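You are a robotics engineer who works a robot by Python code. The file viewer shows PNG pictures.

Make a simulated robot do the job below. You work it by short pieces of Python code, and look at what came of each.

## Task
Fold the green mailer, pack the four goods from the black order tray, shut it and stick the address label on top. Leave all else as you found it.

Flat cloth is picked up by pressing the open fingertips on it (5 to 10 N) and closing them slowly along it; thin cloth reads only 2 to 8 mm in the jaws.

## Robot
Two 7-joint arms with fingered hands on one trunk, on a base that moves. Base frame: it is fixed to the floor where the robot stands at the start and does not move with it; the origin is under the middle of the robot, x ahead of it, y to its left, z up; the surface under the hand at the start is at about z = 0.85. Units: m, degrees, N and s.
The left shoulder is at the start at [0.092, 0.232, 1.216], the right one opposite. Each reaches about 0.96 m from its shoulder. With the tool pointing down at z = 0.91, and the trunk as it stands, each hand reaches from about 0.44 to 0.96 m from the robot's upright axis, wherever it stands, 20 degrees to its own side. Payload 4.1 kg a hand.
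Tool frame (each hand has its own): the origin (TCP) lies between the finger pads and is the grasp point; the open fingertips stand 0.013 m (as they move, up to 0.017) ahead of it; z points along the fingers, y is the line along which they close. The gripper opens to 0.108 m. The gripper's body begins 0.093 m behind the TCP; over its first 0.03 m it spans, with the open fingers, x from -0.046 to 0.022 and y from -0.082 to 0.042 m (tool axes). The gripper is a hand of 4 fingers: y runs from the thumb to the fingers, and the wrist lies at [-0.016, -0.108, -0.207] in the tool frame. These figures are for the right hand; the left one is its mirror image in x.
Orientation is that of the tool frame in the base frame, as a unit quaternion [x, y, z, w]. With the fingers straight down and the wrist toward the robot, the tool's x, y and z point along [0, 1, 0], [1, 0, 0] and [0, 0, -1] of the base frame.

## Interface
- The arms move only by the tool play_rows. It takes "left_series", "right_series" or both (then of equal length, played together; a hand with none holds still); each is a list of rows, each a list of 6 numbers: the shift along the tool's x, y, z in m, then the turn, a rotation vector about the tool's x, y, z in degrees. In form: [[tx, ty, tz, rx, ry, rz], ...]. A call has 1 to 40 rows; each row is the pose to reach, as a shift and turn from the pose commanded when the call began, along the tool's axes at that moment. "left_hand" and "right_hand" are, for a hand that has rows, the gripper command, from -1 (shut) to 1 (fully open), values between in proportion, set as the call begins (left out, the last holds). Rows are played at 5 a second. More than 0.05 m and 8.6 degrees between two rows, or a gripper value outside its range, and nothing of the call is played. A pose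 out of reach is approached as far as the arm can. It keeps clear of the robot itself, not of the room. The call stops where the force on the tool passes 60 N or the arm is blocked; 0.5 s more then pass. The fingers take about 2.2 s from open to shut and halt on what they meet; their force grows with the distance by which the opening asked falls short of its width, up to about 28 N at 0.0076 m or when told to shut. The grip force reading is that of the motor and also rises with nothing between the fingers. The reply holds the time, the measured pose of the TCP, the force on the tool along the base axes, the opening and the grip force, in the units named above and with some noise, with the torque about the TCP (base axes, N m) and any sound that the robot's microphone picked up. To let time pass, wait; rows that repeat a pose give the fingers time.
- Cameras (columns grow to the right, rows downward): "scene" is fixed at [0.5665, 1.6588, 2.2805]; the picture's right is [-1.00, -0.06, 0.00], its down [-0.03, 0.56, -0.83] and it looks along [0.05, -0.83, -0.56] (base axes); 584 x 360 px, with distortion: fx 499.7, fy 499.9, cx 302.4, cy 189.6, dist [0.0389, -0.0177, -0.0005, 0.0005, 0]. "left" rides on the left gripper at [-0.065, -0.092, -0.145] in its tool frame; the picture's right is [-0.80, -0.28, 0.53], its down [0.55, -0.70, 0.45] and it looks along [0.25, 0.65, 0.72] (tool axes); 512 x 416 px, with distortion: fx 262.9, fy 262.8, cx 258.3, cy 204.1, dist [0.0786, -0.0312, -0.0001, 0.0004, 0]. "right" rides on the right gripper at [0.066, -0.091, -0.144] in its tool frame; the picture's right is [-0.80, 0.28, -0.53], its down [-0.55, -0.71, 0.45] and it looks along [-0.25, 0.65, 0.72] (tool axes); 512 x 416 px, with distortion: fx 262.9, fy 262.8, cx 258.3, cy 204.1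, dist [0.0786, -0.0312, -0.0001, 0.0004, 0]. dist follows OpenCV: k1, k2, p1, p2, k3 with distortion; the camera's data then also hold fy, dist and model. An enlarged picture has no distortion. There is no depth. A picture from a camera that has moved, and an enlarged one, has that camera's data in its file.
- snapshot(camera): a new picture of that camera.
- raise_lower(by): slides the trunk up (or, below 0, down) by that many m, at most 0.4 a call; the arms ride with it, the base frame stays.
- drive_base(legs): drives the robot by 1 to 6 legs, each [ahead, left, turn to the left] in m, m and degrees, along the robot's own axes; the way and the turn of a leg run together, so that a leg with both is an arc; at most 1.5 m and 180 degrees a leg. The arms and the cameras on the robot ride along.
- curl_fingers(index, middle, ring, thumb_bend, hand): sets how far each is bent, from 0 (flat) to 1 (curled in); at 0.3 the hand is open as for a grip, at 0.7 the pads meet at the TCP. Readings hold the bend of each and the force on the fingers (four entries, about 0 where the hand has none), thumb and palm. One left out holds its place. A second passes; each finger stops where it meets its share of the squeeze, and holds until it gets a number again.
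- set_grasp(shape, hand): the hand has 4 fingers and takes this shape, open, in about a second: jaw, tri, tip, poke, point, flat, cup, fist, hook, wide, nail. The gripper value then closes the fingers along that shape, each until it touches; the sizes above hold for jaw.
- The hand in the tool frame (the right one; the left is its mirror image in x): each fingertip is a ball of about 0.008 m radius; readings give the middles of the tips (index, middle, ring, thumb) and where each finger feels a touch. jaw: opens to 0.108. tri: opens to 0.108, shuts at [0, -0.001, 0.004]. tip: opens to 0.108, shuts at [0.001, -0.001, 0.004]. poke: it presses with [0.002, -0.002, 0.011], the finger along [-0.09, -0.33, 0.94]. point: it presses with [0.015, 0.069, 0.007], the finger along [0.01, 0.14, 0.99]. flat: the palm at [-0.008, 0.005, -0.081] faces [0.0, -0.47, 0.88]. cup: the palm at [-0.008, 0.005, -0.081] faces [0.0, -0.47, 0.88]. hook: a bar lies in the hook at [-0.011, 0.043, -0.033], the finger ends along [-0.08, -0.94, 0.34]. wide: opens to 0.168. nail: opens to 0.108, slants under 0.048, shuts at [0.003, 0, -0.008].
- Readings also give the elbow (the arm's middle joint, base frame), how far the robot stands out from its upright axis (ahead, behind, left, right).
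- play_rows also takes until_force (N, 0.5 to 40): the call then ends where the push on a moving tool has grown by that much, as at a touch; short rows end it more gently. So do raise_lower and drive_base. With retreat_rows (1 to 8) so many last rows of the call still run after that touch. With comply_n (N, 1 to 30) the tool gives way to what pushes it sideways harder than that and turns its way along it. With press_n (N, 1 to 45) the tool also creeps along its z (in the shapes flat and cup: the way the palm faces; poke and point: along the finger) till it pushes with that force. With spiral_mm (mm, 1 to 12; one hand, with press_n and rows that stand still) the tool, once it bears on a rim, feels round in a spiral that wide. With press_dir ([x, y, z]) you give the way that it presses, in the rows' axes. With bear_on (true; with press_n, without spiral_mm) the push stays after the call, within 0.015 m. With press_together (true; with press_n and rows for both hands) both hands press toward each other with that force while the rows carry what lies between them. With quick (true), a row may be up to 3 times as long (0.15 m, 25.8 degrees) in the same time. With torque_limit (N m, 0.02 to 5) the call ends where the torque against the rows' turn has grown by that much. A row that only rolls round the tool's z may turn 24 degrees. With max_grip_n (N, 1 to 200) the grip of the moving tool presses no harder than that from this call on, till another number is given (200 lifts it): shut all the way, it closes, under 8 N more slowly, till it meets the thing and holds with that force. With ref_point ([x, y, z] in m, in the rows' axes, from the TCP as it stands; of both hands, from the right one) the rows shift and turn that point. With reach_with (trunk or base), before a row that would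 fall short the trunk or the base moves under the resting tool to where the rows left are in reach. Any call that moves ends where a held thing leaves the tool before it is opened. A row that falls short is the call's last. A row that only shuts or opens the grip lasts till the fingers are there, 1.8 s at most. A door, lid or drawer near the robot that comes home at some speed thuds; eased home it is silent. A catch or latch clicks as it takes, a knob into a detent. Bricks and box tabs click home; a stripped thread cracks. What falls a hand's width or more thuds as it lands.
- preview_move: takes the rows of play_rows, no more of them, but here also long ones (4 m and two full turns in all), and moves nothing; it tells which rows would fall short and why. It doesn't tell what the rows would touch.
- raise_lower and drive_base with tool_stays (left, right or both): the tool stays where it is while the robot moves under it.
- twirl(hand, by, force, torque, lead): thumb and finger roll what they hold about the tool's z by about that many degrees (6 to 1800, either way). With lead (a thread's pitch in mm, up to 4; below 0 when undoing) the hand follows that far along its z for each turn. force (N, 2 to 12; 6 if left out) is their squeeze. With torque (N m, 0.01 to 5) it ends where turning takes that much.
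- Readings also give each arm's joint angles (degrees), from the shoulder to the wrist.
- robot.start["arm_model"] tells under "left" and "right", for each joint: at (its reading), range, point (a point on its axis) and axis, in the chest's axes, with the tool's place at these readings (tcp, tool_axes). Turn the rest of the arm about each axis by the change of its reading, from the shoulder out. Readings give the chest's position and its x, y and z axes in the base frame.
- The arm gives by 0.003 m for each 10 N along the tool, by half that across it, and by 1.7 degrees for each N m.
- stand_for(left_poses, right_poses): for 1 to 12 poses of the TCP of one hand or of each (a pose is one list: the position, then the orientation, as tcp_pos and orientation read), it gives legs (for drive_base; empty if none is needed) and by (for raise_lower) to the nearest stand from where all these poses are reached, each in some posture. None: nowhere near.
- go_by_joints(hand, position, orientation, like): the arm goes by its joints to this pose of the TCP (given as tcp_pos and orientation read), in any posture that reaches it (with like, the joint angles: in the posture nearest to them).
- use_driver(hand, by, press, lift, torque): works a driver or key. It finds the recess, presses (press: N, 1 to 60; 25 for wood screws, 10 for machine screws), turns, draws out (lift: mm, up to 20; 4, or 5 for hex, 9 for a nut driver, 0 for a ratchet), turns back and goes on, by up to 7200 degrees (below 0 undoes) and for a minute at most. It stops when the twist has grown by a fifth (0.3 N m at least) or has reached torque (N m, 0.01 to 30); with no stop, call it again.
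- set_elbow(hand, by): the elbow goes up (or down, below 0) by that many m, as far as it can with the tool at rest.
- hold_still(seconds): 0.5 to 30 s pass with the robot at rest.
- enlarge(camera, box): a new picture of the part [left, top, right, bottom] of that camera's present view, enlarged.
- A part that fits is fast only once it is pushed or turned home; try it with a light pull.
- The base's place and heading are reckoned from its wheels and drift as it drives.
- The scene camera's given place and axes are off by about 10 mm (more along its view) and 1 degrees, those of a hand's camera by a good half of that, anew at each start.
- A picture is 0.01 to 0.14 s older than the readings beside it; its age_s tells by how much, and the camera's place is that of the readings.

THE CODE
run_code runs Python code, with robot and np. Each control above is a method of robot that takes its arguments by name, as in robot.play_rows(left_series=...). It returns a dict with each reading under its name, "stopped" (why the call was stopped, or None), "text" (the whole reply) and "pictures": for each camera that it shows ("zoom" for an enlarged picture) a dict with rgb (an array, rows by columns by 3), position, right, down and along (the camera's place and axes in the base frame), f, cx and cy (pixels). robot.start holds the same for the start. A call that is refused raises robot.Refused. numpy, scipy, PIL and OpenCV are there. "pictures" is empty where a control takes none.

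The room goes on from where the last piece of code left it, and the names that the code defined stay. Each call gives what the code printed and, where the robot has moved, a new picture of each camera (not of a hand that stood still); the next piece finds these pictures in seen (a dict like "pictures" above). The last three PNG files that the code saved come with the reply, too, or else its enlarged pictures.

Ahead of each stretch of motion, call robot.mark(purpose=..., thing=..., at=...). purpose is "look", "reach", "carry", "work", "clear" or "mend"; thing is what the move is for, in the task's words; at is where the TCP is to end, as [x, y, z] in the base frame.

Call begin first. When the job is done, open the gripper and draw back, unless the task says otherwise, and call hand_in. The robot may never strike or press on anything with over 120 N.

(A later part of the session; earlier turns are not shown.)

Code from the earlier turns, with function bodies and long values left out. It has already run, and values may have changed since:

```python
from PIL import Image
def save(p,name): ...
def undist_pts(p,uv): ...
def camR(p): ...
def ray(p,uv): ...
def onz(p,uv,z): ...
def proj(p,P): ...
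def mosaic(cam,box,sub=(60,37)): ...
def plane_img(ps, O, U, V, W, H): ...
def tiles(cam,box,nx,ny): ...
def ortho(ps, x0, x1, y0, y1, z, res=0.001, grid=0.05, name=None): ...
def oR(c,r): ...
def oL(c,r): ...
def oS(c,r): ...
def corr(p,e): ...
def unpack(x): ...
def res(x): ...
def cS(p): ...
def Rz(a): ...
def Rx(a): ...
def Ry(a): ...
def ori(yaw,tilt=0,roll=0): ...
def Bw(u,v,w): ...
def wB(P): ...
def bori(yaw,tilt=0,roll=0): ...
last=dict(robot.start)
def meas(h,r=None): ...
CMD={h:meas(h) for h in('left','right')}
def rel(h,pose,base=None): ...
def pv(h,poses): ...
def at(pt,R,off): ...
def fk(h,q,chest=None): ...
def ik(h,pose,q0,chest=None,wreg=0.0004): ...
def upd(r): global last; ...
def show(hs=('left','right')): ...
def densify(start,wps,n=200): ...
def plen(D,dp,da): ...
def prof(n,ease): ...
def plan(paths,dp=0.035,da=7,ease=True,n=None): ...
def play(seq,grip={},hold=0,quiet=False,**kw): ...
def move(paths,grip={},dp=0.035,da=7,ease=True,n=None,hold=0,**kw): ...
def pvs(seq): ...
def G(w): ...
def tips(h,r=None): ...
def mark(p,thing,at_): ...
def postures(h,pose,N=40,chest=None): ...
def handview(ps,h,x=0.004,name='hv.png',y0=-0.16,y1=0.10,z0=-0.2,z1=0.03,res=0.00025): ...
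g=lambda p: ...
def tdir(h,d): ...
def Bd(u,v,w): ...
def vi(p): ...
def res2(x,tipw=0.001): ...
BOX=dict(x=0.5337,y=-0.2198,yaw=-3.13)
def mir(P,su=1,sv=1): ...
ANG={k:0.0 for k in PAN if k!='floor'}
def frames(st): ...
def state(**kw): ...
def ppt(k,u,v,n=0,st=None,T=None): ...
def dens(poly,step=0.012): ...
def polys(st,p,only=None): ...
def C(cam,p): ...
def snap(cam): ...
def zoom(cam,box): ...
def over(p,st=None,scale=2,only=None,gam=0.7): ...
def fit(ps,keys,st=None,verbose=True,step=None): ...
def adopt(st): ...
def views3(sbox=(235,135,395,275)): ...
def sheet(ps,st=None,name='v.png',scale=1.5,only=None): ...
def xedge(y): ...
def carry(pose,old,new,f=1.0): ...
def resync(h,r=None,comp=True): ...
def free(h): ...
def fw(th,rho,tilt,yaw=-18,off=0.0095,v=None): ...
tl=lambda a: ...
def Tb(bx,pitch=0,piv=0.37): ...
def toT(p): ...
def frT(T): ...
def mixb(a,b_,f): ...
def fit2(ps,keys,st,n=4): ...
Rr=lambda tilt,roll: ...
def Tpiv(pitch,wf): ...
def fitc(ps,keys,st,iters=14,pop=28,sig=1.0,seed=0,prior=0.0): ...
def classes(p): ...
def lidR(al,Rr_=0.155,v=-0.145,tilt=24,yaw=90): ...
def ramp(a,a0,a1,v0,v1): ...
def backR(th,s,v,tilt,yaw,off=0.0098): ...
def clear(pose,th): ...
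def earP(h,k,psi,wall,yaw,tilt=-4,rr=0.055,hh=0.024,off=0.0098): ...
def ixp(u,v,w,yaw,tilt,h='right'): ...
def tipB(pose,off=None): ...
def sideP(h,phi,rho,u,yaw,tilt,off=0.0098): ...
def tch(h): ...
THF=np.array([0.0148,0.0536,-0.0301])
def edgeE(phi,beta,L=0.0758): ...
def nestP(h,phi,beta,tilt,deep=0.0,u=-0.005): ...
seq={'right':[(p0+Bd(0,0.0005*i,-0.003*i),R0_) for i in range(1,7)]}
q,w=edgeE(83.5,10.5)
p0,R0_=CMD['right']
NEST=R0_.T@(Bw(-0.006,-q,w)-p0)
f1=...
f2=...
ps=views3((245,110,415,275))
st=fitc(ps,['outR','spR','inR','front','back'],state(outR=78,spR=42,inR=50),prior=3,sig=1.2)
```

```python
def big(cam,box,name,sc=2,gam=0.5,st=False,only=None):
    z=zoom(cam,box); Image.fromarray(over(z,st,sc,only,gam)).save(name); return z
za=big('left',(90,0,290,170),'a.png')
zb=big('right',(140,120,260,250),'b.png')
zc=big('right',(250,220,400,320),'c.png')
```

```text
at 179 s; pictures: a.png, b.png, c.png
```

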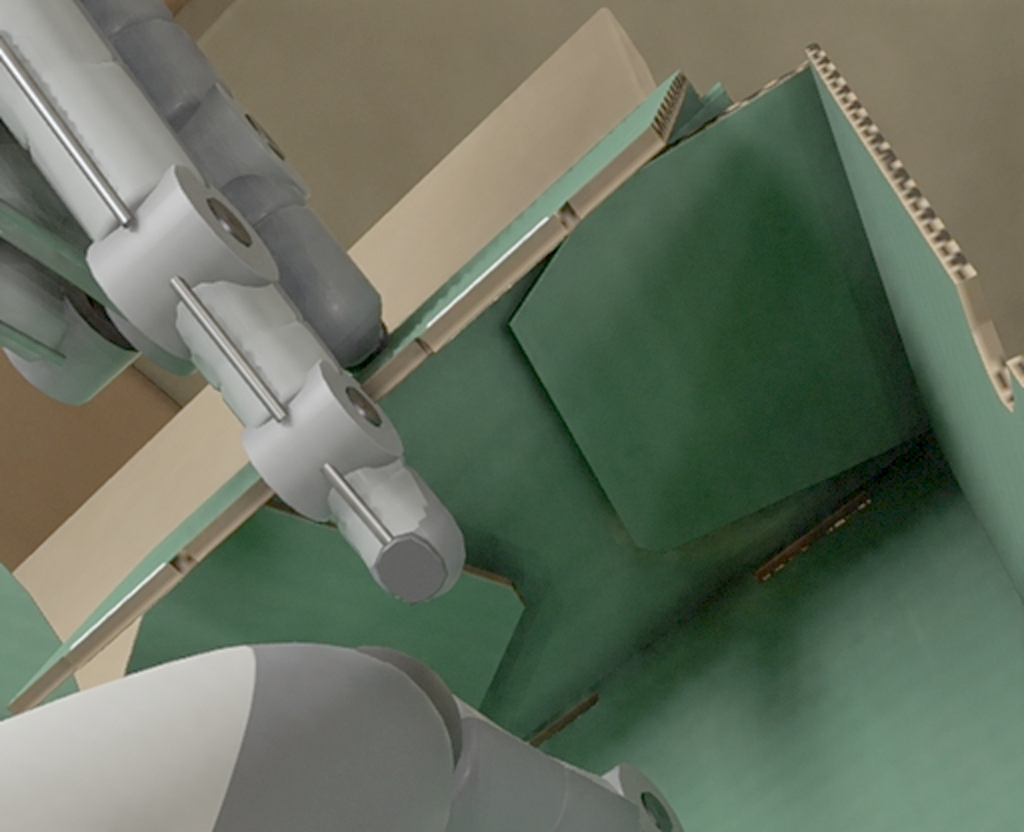

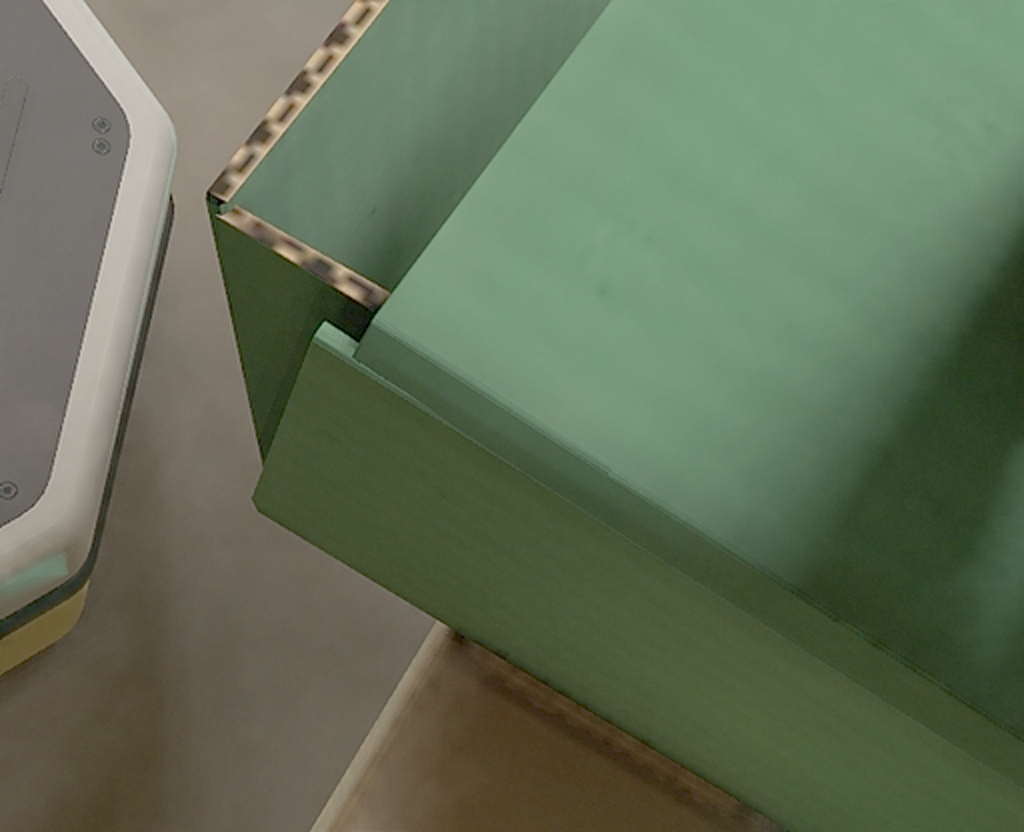

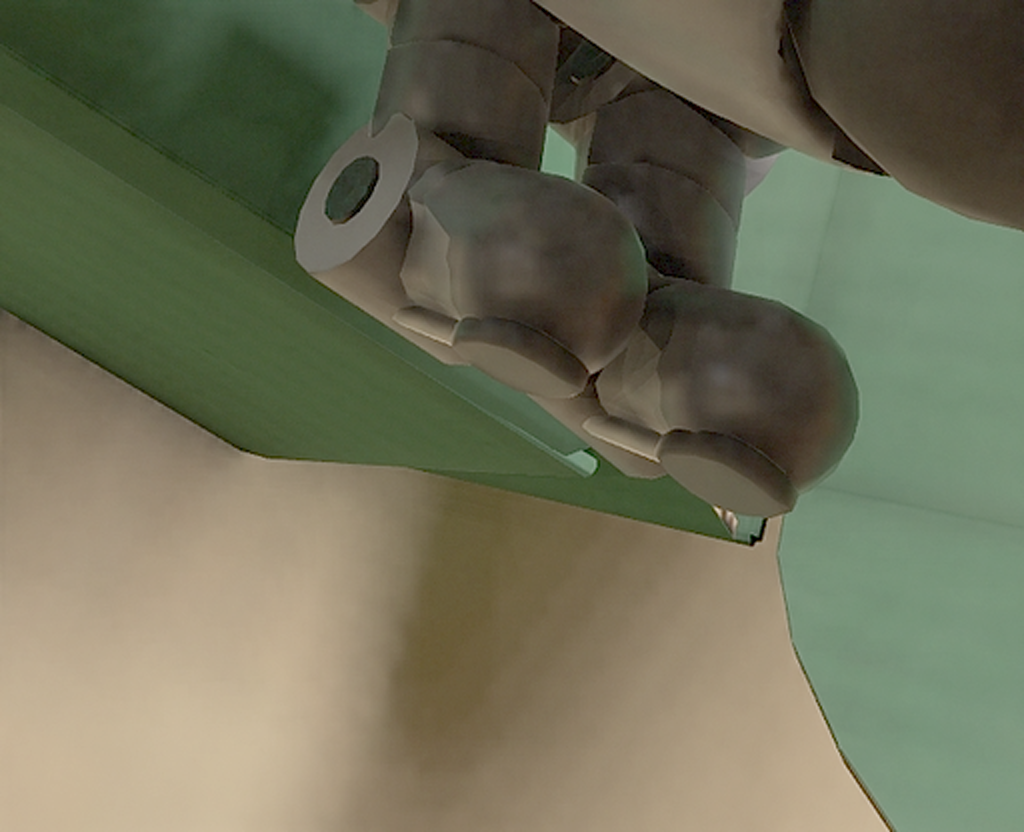

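```python
JS=(Bw(-0.008,-0.113-0.158,0.092),bori(90,30))
bk=[nestP('right',ph,b,t,dd,u=-0.006) for ph,b,t,dd in [(80,76,-6,0.0),(78,60,8,-0.003),(68,50,22,-0.005),(52,48,30,-0.006)]]+[JS]
for p in bk: print(tipB(p), tipB(p,THF), tipB(p,NEST))
print(pvs(plan({'right':bk},dp=0.025,da=8)))
mark('reach','right inner wall of the mailer',JS[0])
r=move({'right':bk},dp=0.025,da=8)
r=upd(robot.set_grasp(shape='jaw',hand='right')); print(r['right_fingertips']); show()
ps=views3((245,110,415,275))
st=fitc(ps,['outR','spR','inR','front','back'],state(outR=42,spR=20,inR=22),prior=2,sig=1.5)
sheet(ps,st,'v.png')
```

```text
[-0.0061 -0.0344  0.1013] [-0.0086 -0.0802  0.1149] [-0.006  -0.0545  0.1167]
[-0.0061 -0.0458  0.1284] [-0.0086 -0.0935  0.1306] [-0.006  -0.069   0.1385]
[-0.0061 -0.0797  0.1492] [-0.0086 -0.1265  0.1397] [-0.006  -0.1046  0.1534]
[-0.0061 -0.1243  0.1506] [-0.0086 -0.1694  0.1347] [-0.006  -0.1495  0.1513]
[-0.0203 -0.1945  0.1607] [-0.0228 -0.2396  0.1449] [-0.0202 -0.2198  0.1614]
['every row is in reach']
t 180.8 stopped: stopped in row 5 (right hand): the held thing left the tool; the commanded pose is now the measured one
right B [ 0.0046 -0.1384  0.0928] err [0. 0. 0.] F [0.1, -0.3, 0.8] M [0.01, -0.01, -0.01] w 0.0325 ff [0.0, 0.0, 0.0, 0.1, 0.6, 0.0]
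["right joints allow a turn about the tool's z of: [20.0, -230.0]", 'stopped in row 5 (right hand): the held thing left the tool; the commanded pose is now the measured one']
[[0.0093, 0.0635, 0.0028], [-0.0106, 0.0546, 0.004], [-0.0282, 0.055, 0.0023], [-0.0071, -0.0574, 0.0036]]
left B [-0.0038  0.0613  0.0157] err [-0.125 -0.8   10.65 ] F [-1.5, 1.0, 23.3] M [-0.12, -0.09, 0.03] w 0.0683 ff [0.0, 13.6, 0.0, 0.0, 12.3, 0.0]
right B [ 0.0053 -0.1406  0.0962] err [-0.1 -2.3  3.4] F [0.4, -1.8, 3.2] M [0.19, -0.13, -0.05] w 0.1012 ff [0.0, 4.2, 0.1, 0.1, 0.0, 0.1]
{'outR': 66.1, 'spR': 16.5, 'inR': 32.1, 'front': 76.4, 'back': 70.4} -112311
at 182 s; pictures: scene, right, v.png
```

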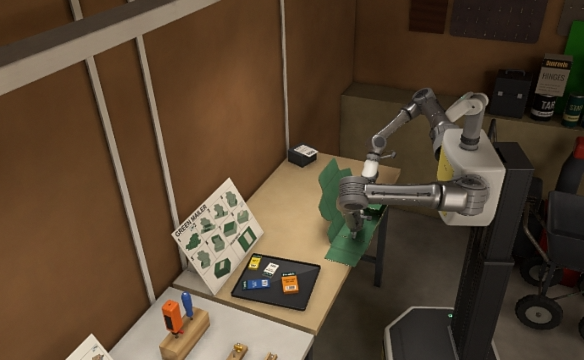

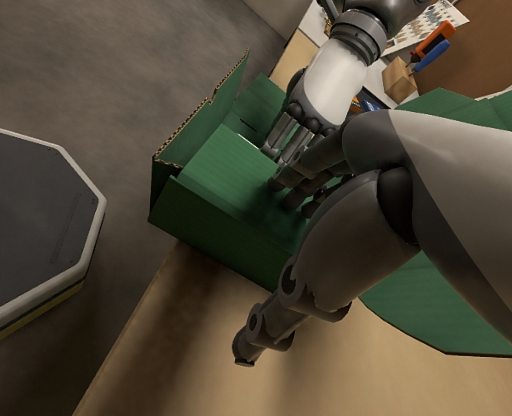

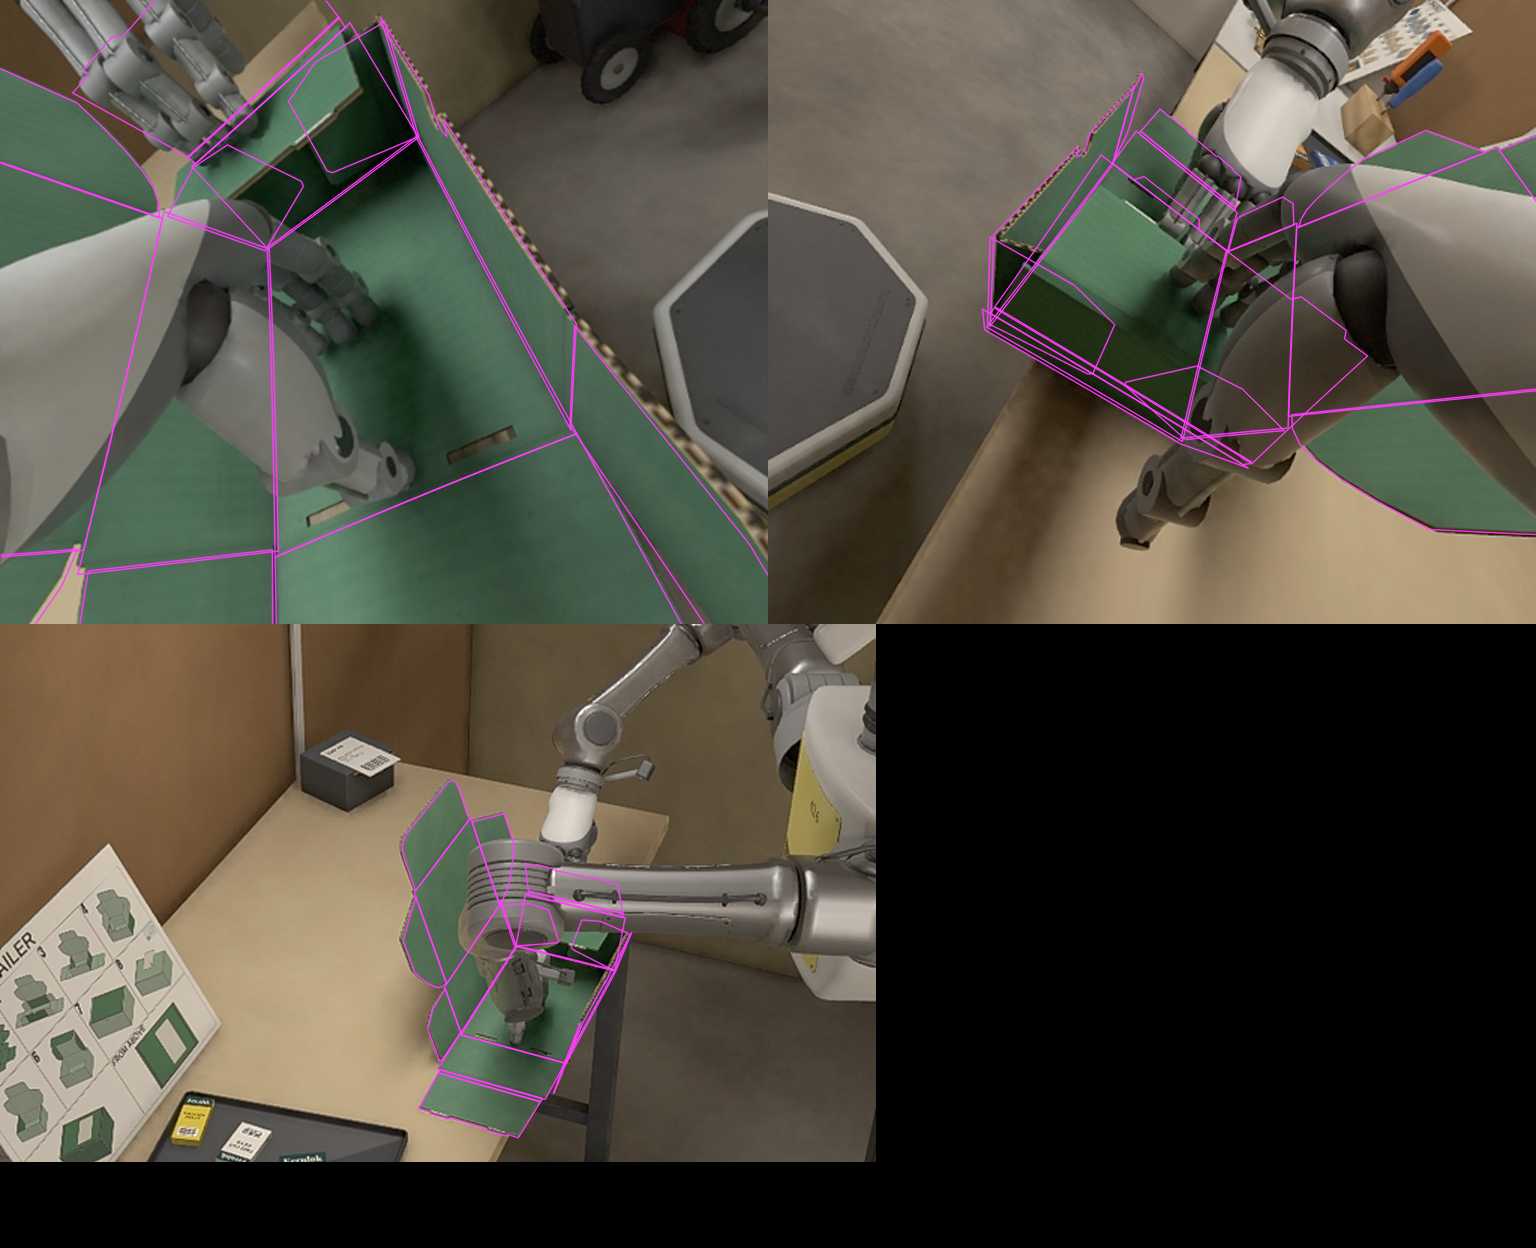

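```python
print(robot.preview_move(right_series=[[0,0,0,0,0,0]])['text'])
print([np.round(wB(t),4) for t in tips('right')],tch('right'),last['right_bend'])
R_=meas('right')[1]; y_=Rz(-BOX['yaw'])@R_[:,1]; print('tilt',np.degrees(np.arcsin(y_[2])),'yaw',np.degrees(np.arctan2(y_[1],y_[0])))
ps=views3((245,110,415,275))
st=fitc(ps,['outR','spR','inR','front','back'],state(outR=92,spR=35,inR=58,back=70),prior=2,sig=1.0)
sheet(ps[:2],st,'v.png',scale=2,only=['outR','spR','inR','front','back','floor'])
za=big('left',(90,0,290,170),'a.png')
zb=big('right',(130,120,310,300),'b.png')
```

```text
every row is in reach
right fingertips at the last pose, as now bent (base frame): [[0.378, -0.253, 0.941], [0.398, -0.249, 0.943], [0.412, -0.265, 0.945], [0.346, -0.372, 0.939]]
[array([-0.0043, -0.0771,  0.0961]), array([ 0.0157, -0.0858,  0.0943]), array([ 0.0333, -0.0854,  0.0959]), array([ 0.0126, -0.1977,  0.0902])] [None, [-0.0133, 0.0566, 0.0123], None, None] [0.3, 0.35, 0.35, 0.3]
tilt 2.3419584592757667 yaw 90.24751449928775
{'outR': 89.3, 'spR': 37.1, 'inR': 60.1, 'front': 76.5, 'back': 70.2} -115384
at 182 s; pictures: scene, right, a.png, b.png
```

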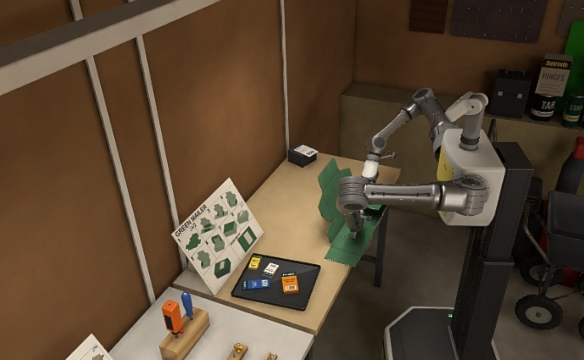

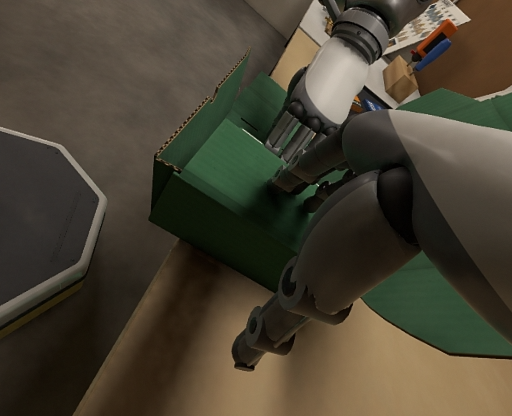

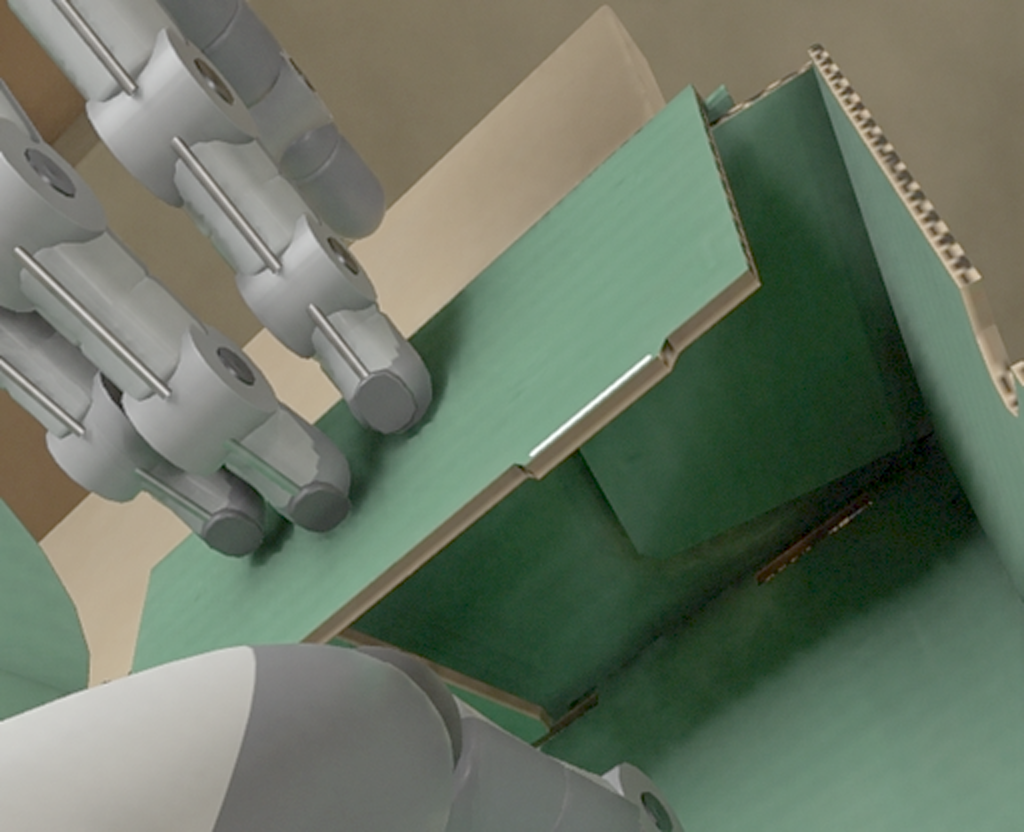

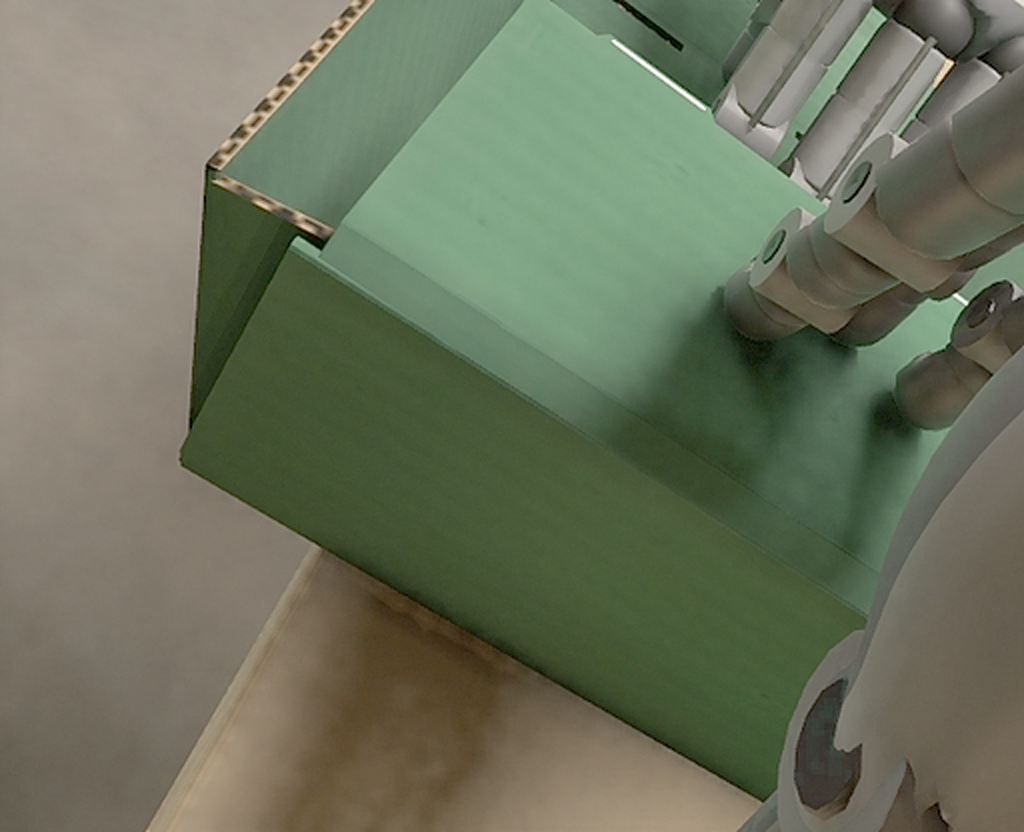

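```python
adopt(st)
def jawP(h,qT,wT,qF,wF,u=-0.004):
    # jaw with the thumb tip at (qT,wT) and the fingertips at (qF,wF); gives pose and opening
    s=-1 if h=='right' else 1; d=np.hypot(qT-qF,wF-wT); t=np.degrees(np.arctan2(wF-wT,qT-qF)); R=bori(-s*90,t)
    return at(Bw(u,s*(qT+qF)/2,(wT+wF)/2),R,[0,0,0.0035]), d-0.016, t
resync('right')
P,op,t=jawP('right',0.1245,0.054,0.061,0.091); print(wB(P[0]),op,t)
mark('work','right inner wall of the mailer',P[0])
seq=plan({'right':[P]},n=6); 
for p in seq['right']: print(tipB(p,[0,0,0]))
r=play(seq,grip={'right':G(op)},hold=2)
print([np.round(wB(t),4) for t in tips('right')],tch('right'),last['right_bend'])
ps=views3((245,110,415,275))
st=fitc(ps,['outR','spR','inR','front','back'],state(),prior=2,sig=1.0)
sheet(ps[:2],st,'v.png',scale=2,only=['outR','spR','inR','front','back','floor'])
```

```text
[-0.004  -0.0945  0.0755] 0.057493196964072804 30.22837850783248
[ 0.004  -0.1348  0.0924]
[ 0.0023 -0.1262  0.0888]
[ 0.0003 -0.1163  0.0846]
[-0.0017 -0.106   0.0803]
[-0.0033 -0.0982  0.0771]
[-0.004  -0.0945  0.0755]
t 184.3 stopped: None
right B [-0.0036 -0.096   0.0742] err [-0.1467 -1.5154 -1.3241] F [1.7, -0.2, 4.6] M [0.14, 0.03, -0.06] w 0.0781 ff [3.2, 1.0, 0.0, 0.1, 0.0, 0.1]
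["right joints allow a turn about the tool's z of: [80.0, -220.0]"]
[array([-0.0118, -0.0631,  0.0877]), array([ 0.0074, -0.0609,  0.0898]), array([ 0.0234, -0.0673,  0.091 ]), array([ 0.0021, -0.1356,  0.0465])] [[0.0091, 0.0328, 0.011], [-0.0089, 0.0369, 0.0123], None, None] [0.49, 0.48, 0.52, 0.34]
{'outR': 93.1, 'spR': 41.7, 'inR': 55.7, 'front': 77.4, 'back': 73.1} -104405
at 184 s; pictures: scene, right
```

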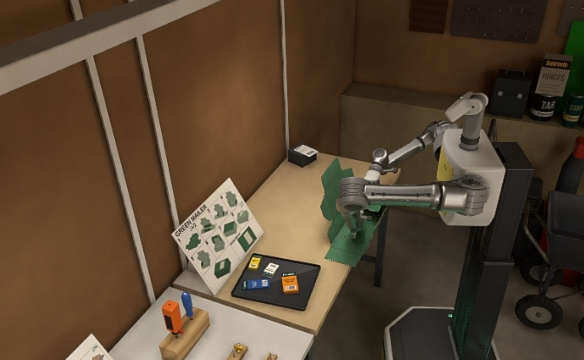

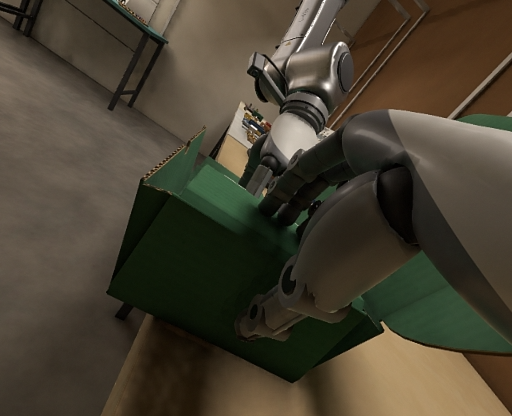

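```python
import re,ast
def tipsnow(h):
    t=robot.preview_move(**{h+'_series':[[0,0,0,0,0,0]]})['text']; return np.array(ast.literal_eval(t[t.index('[['):]))
print([np.round(wB(t),4) for t in tipsnow('right')])
ps=views3((245,110,415,275))
st=fitc(ps,['outR','spR','inR','front','back'],st,prior=2,sig=0.7)
sheet(ps[:2],st,'v.png',only=['outR','spR','inR','front','back','floor','feR','beR'])
za=big('left',(90,0,290,170),'a.png')
```

```text
[array([-0.0126, -0.0613,  0.0865]), array([ 0.006 , -0.0592,  0.0895]), array([ 0.0225, -0.0655,  0.0905]), array([ 0.0017, -0.1343,  0.0465])]
{'outR': 92.4, 'spR': 41.1, 'inR': 54.8, 'front': 76.5, 'back': 73.4} -104547
at 188 s; pictures: scene, v.png, a.png
```

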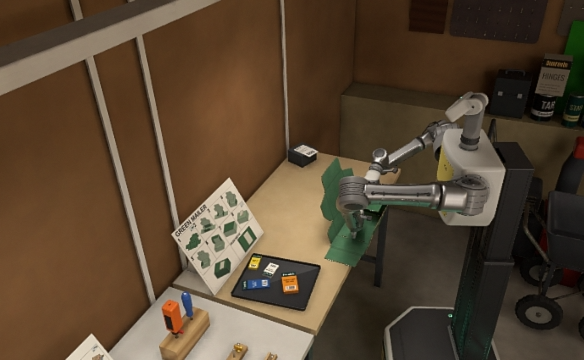

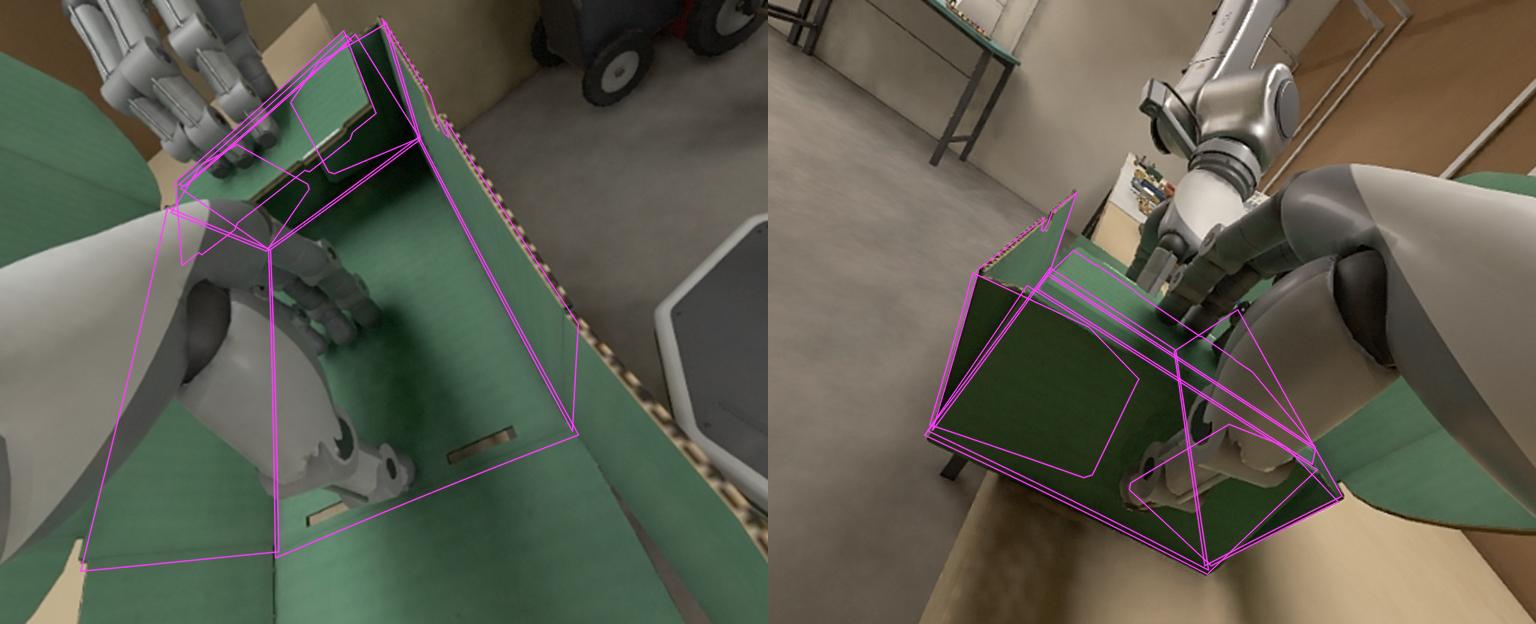

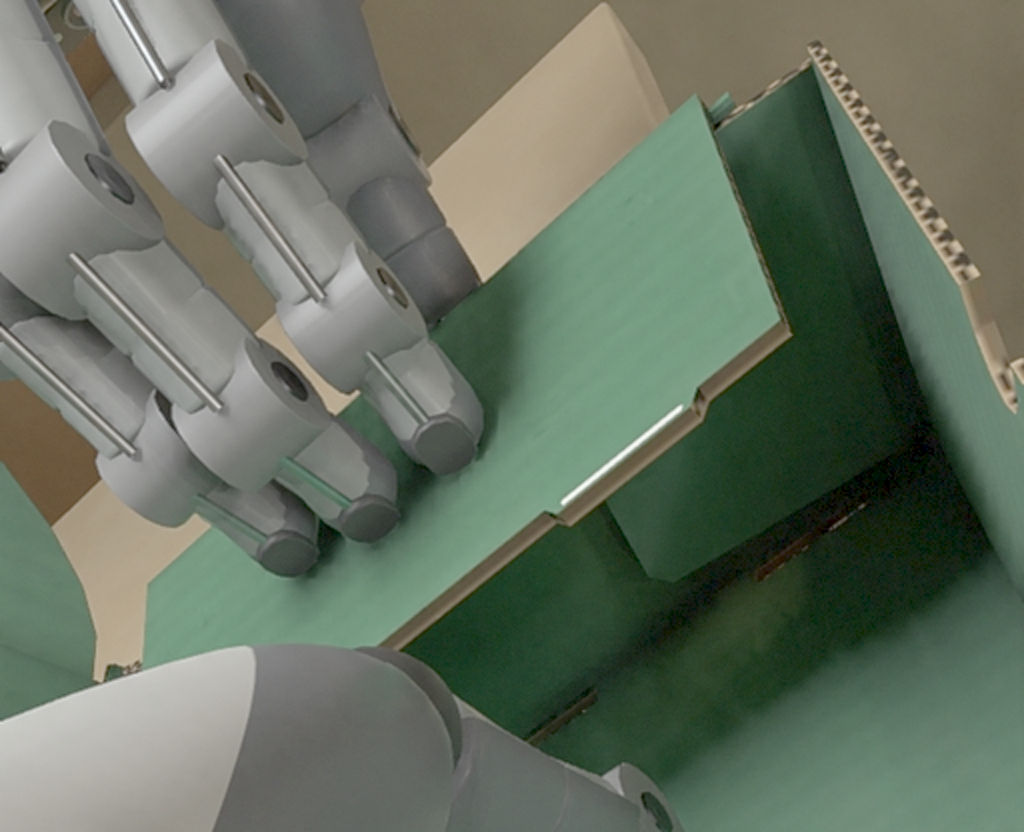

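```python
r=upd(robot.hold_still(seconds=0.5)); print('\n'.join(l for l in r['text'].split('\n') if l.startswith('right') or l.startswith('left_still') or l.startswith('left_force')))
print([np.round(wB(t),4) for t in tips('right')])
```

```text
left_force: [-0.7, 0.7, 21.5]
left_still pressing with: 23
right_tcp_pos: [0.3715, -0.2682, 0.924]
right_orientation: [0.185, 0.948, 0.255, 0.051]
right_force: [0.6, 0.0, 4.5]
right_mean force: [0.52, -0.51, 4.79]
right_moment: [0.16, -0.06, -0.04]
right_grip_width: 0.0769
right_finger_force: 5.2
right_shape: jaw
right_bend: [0.5, 0.48, 0.52, 0.34]
right_finger forces: [3.5, 1.2, 0.1, 0.0, 0.0, 0.0]
right_fingertips: [[0.0084, 0.0352, 0.0048], [-0.0097, 0.0365, 0.0042], [-0.0268, 0.0334, -0.0001], [-0.005, -0.0469, 0.0038]]
right_touch: [[0.0107, 0.0332, 0.0108], [-0.009, 0.0359, 0.0131], -, -]
right_joint angles: [-18.0, 67.4, -17.5, 115.0, -47.8, 38.5, 85.6]
right_elbow: [0.0141, -0.5877, 1.1241]
[array([-0.0119, -0.0628,  0.088 ]), array([ 0.0062, -0.062 ,  0.0892]), array([ 0.0233, -0.0669,  0.0914]), array([ 0.0013, -0.1343,  0.0477])]
at 191 s; pictures: scene
```

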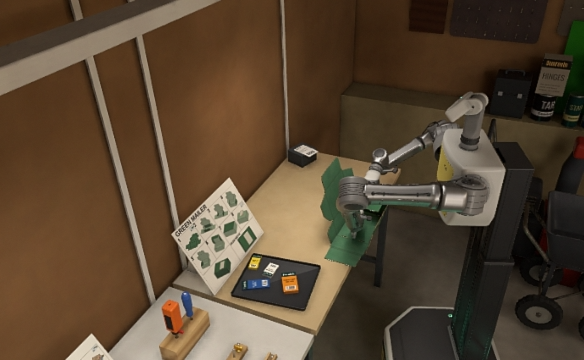

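```python
adopt(st)
P1,op1,t1=jawP('right',0.1235,0.050,0.060,0.078); P2,op2,t2=jawP('right',0.1225,0.047,0.063,0.064); print(op1,t1,op2,t2)
seq=plan({'right':[P1,P2]},n=8)
r=play(seq,grip={'right':G(op2)},hold=1,until_force=7)
print([np.round(wB(t),4) for t in tips('right')],tch('right'),last['right_bend'],last['right_fingertips'])
ps=views3((245,110,415,275))
st=fitc(ps,['outR','spR','inR','front','back'],state(spR=55,inR=65),prior=2,sig=1.0)
sheet(ps[:2],st,'v.png',only=['outR','spR','inR','front','back','floor'])
za=big('left',(90,0,290,170),'a.png')
```

```text
0.05339920748827036 23.794835379877792 0.0458809340588844 15.945395900922858
t 194.1 stopped: stopped in row 3 (right hand): the force on the tool changed by as much as was asked; the commanded pose now lies on the row's line, as far along as the tool got
right B [-0.0039 -0.0939  0.077 ] err [ 0.125 -0.025  1.6  ] F [0.5, -0.1, 3.2] M [0.15, -0.04, 0.04] w 0.0763 ff [3.0, 1.1, 0.0, 0.0, 0.0, 0.0]
["right joints allow a turn about the tool's z of: [80.0, -220.0]", "stopped in row 3 (right hand): the force on the tool changed by as much as was asked; the commanded pose now lies on the row's line, as far along as the tool got"]
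[array([-0.0121, -0.0621,  0.089 ]), array([ 0.006 , -0.0599,  0.0908]), array([ 0.0221, -0.066 ,  0.0928]), array([ 0.0009, -0.1333,  0.0512])] [[0.01, 0.0332, 0.0113], [-0.0094, 0.0362, 0.0128], None, None] [0.5, 0.49, 0.52, 0.34] [[0.0084, 0.0337, 0.0047], [-0.0097, 0.0365, 0.0042], [-0.0258, 0.0322, -0.0005], [-0.005, -0.0469, 0.0038]]
{'outR': 90.9, 'spR': 52.3, 'inR': 63.0, 'front': 76.3, 'back': 73.9} -106888
at 196 s; pictures: scene, left, v.png, a.png
```

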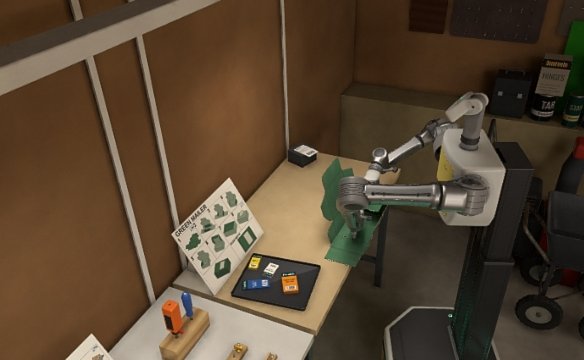

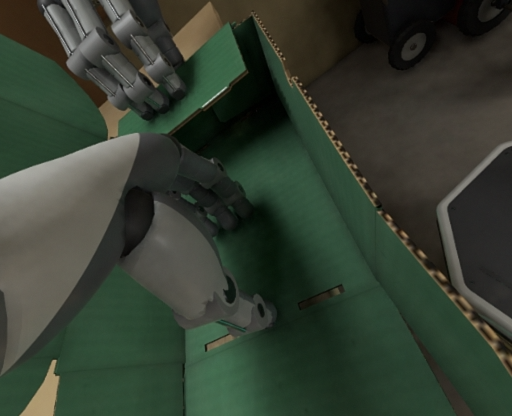

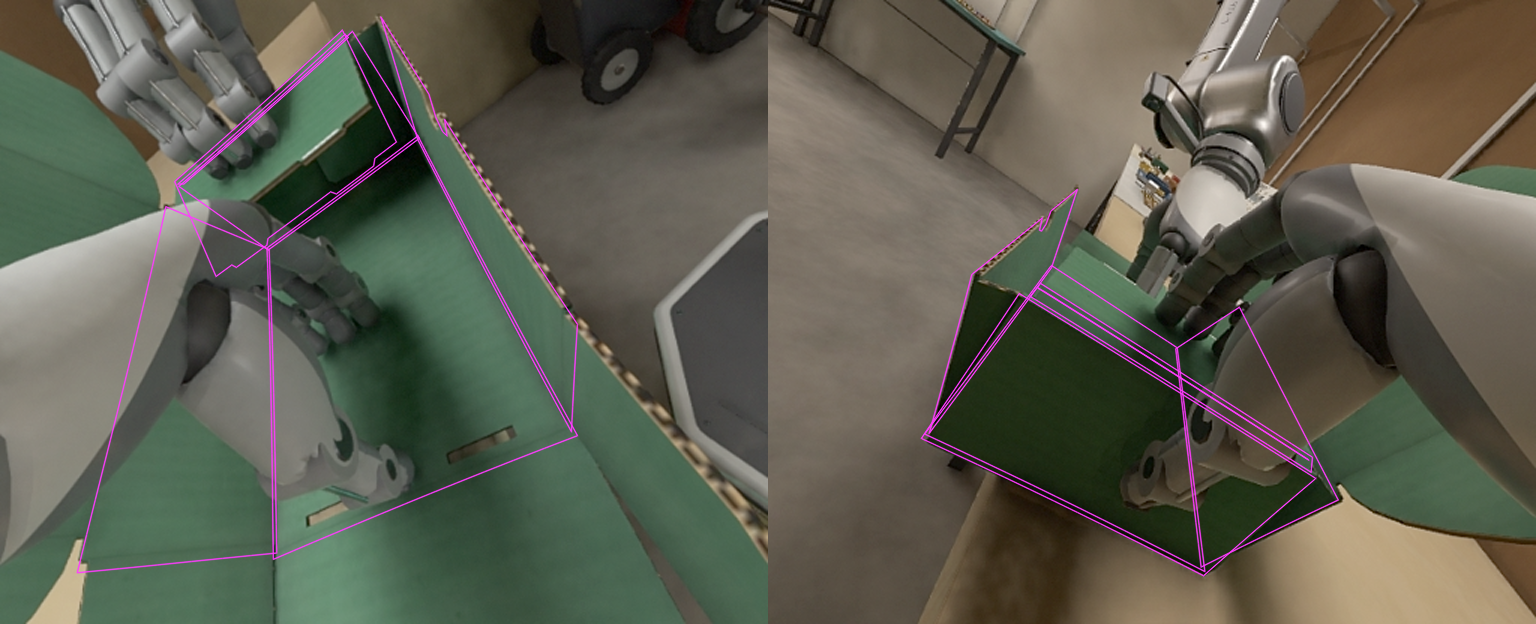

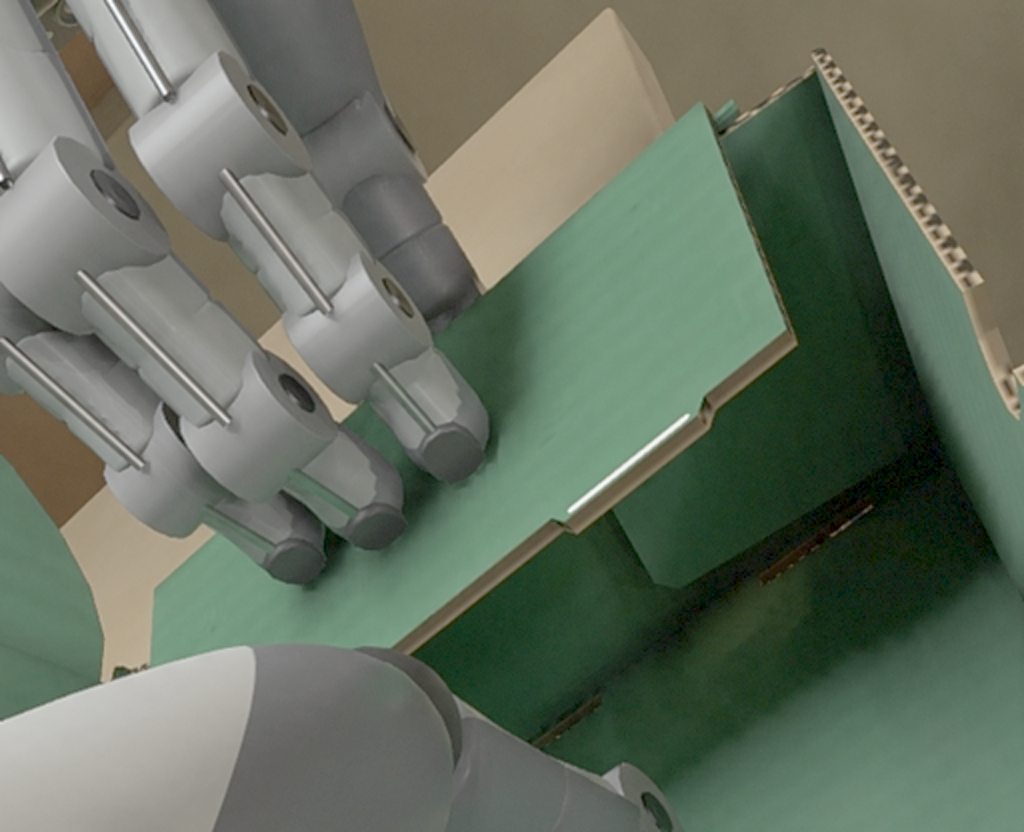

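```python
ANG.update(outR=91.5,spR=41,inR=55,front=76.3,back=73.9,feR=95,beR=95)
print(wB(CMD['left'][0]))
RLw=bori(-88,0)
Lout=[(Bw(-0.004,0.063,0.05),RLw),(Bw(-0.02,0.055,0.098),RLw),(Bw(-0.09,0.035,0.108),RLw),(Bw(-0.14,0.022,0.095),RLw),(Bw(-0.143,0.02,0.064),RLw)]
print(pvs(plan({'left':Lout+[(Bw(-0.108,0.02,0.064),RLw)]})))
for yaw,tilt in [(-90,30),(-75,30),(-90,45),(-60,30)]:
    P=at(Bw(0.18,0.02,0.262),bori(yaw,tilt),[-0.0094,0.0404,0.0037]); P2=at(Bw(0.085,0.02,0.275),bori(yaw,tilt),[-0.0094,0.0404,0.0037])
    print(yaw,tilt,pv('left',[Lout[0],Lout[1],(Bw(-0.1,0.05,0.2),RLw),(Bw(0.05,0.06,0.33),bori(yaw,tilt)),P,P2])[:200])
```

```text
[-0.0039  0.0621  0.005 ]
['every row is in reach']
-90 30 every row is in reach
left fingertips at the last pose, as now bent (base frame): [[0.5, -0.195, 1.125], [0.517, -0.203, 1.125], [0.534, -0.208, 1.128], [0.539, -0.132, 1.084]]
-75 30 every row is in reach
left fingertips at the last pose, as now bent (base frame): [[0.5, -0.195, 1.125], [0.519, -0.198, 1.125], [0.536, -0.198, 1.128], [0.521, -0.124, 1.084]]
-90 45 every row is in reach
left fingertips at the last pose, as now bent (base frame): [[0.5, -0.195, 1.125], [0.517, -0.202, 1.125], [0.534, -0.207, 1.128], [0.534, -0.144, 1.067]]
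-60 30 every row is in reach
left fingertips at the last pose, as now bent (base frame): [[0.5, -0.195, 1.125], [0.519, -0.193, 1.125], [0.536, -0.189, 1.128], [0.503, -0.121, 1.084]]
at 198 s; pictures: scene, left
```

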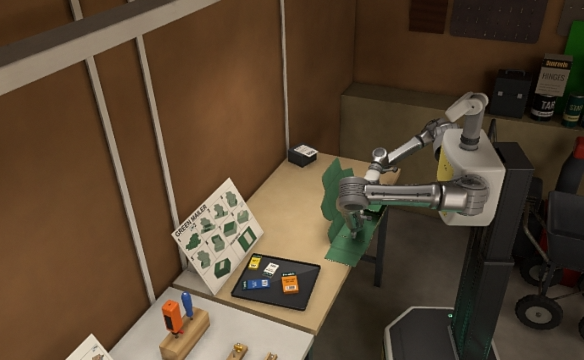

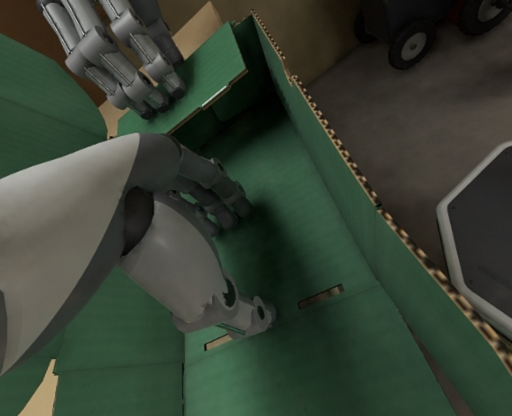

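```python
mark('reach','front wall of the mailer',Lout[-1][0])
r=move({'left':Lout},dp=0.03); free('left')
if not r['stopped']:
    show(); print([np.round(wB(t),4) for t in tips('left')])
    ps=views3((245,110,415,275))
    st=fitc(ps,['x','y','yaw','front','back'],state(),prior=3,sig=0.8)
    sheet(ps,st,'v.png')
```

```text
t 200.7 stopped: None
left B [-0.1423  0.02    0.0668] err [ 0.6147 -0.2617  2.8   ] F [-0.3, 0.0, 0.2] M [0.01, 0.0, -0.01] w 0.0674 ff [0.0, 0.1, 0.0, 0.1, 0.0, 0.1]
["left joints allow a turn about the tool's z of: [90.0, -80.0]"]
left book reset
left B [-0.1423  0.02    0.0668] err [0. 0. 0.] F [-0.3, 0.0, 0.2] M [0.01, 0.0, -0.01] w 0.0674 ff [0.0, 0.1, 0.0, 0.1, 0.0, 0.1]
right B [-0.0034 -0.0938  0.077 ] err [ 0.625 -0.125  1.6  ] F [0.1, 1.1, 5.5] M [0.13, -0.05, 0.0] w 0.0754 ff [3.2, 1.5, 0.0, 0.0, 0.0, 0.1]
[array([-0.1502, -0.0215,  0.0625]), array([-0.1304, -0.0205,  0.0623]), array([-0.1136, -0.0206,  0.0651]), array([-0.1401,  0.0622,  0.0637])]
{'x': 0.4114, 'y': -0.18, 'yaw': -21.4, 'front': 77.5, 'back': 74.0} -43094
at 201 s; pictures: scene, left, v.png
```

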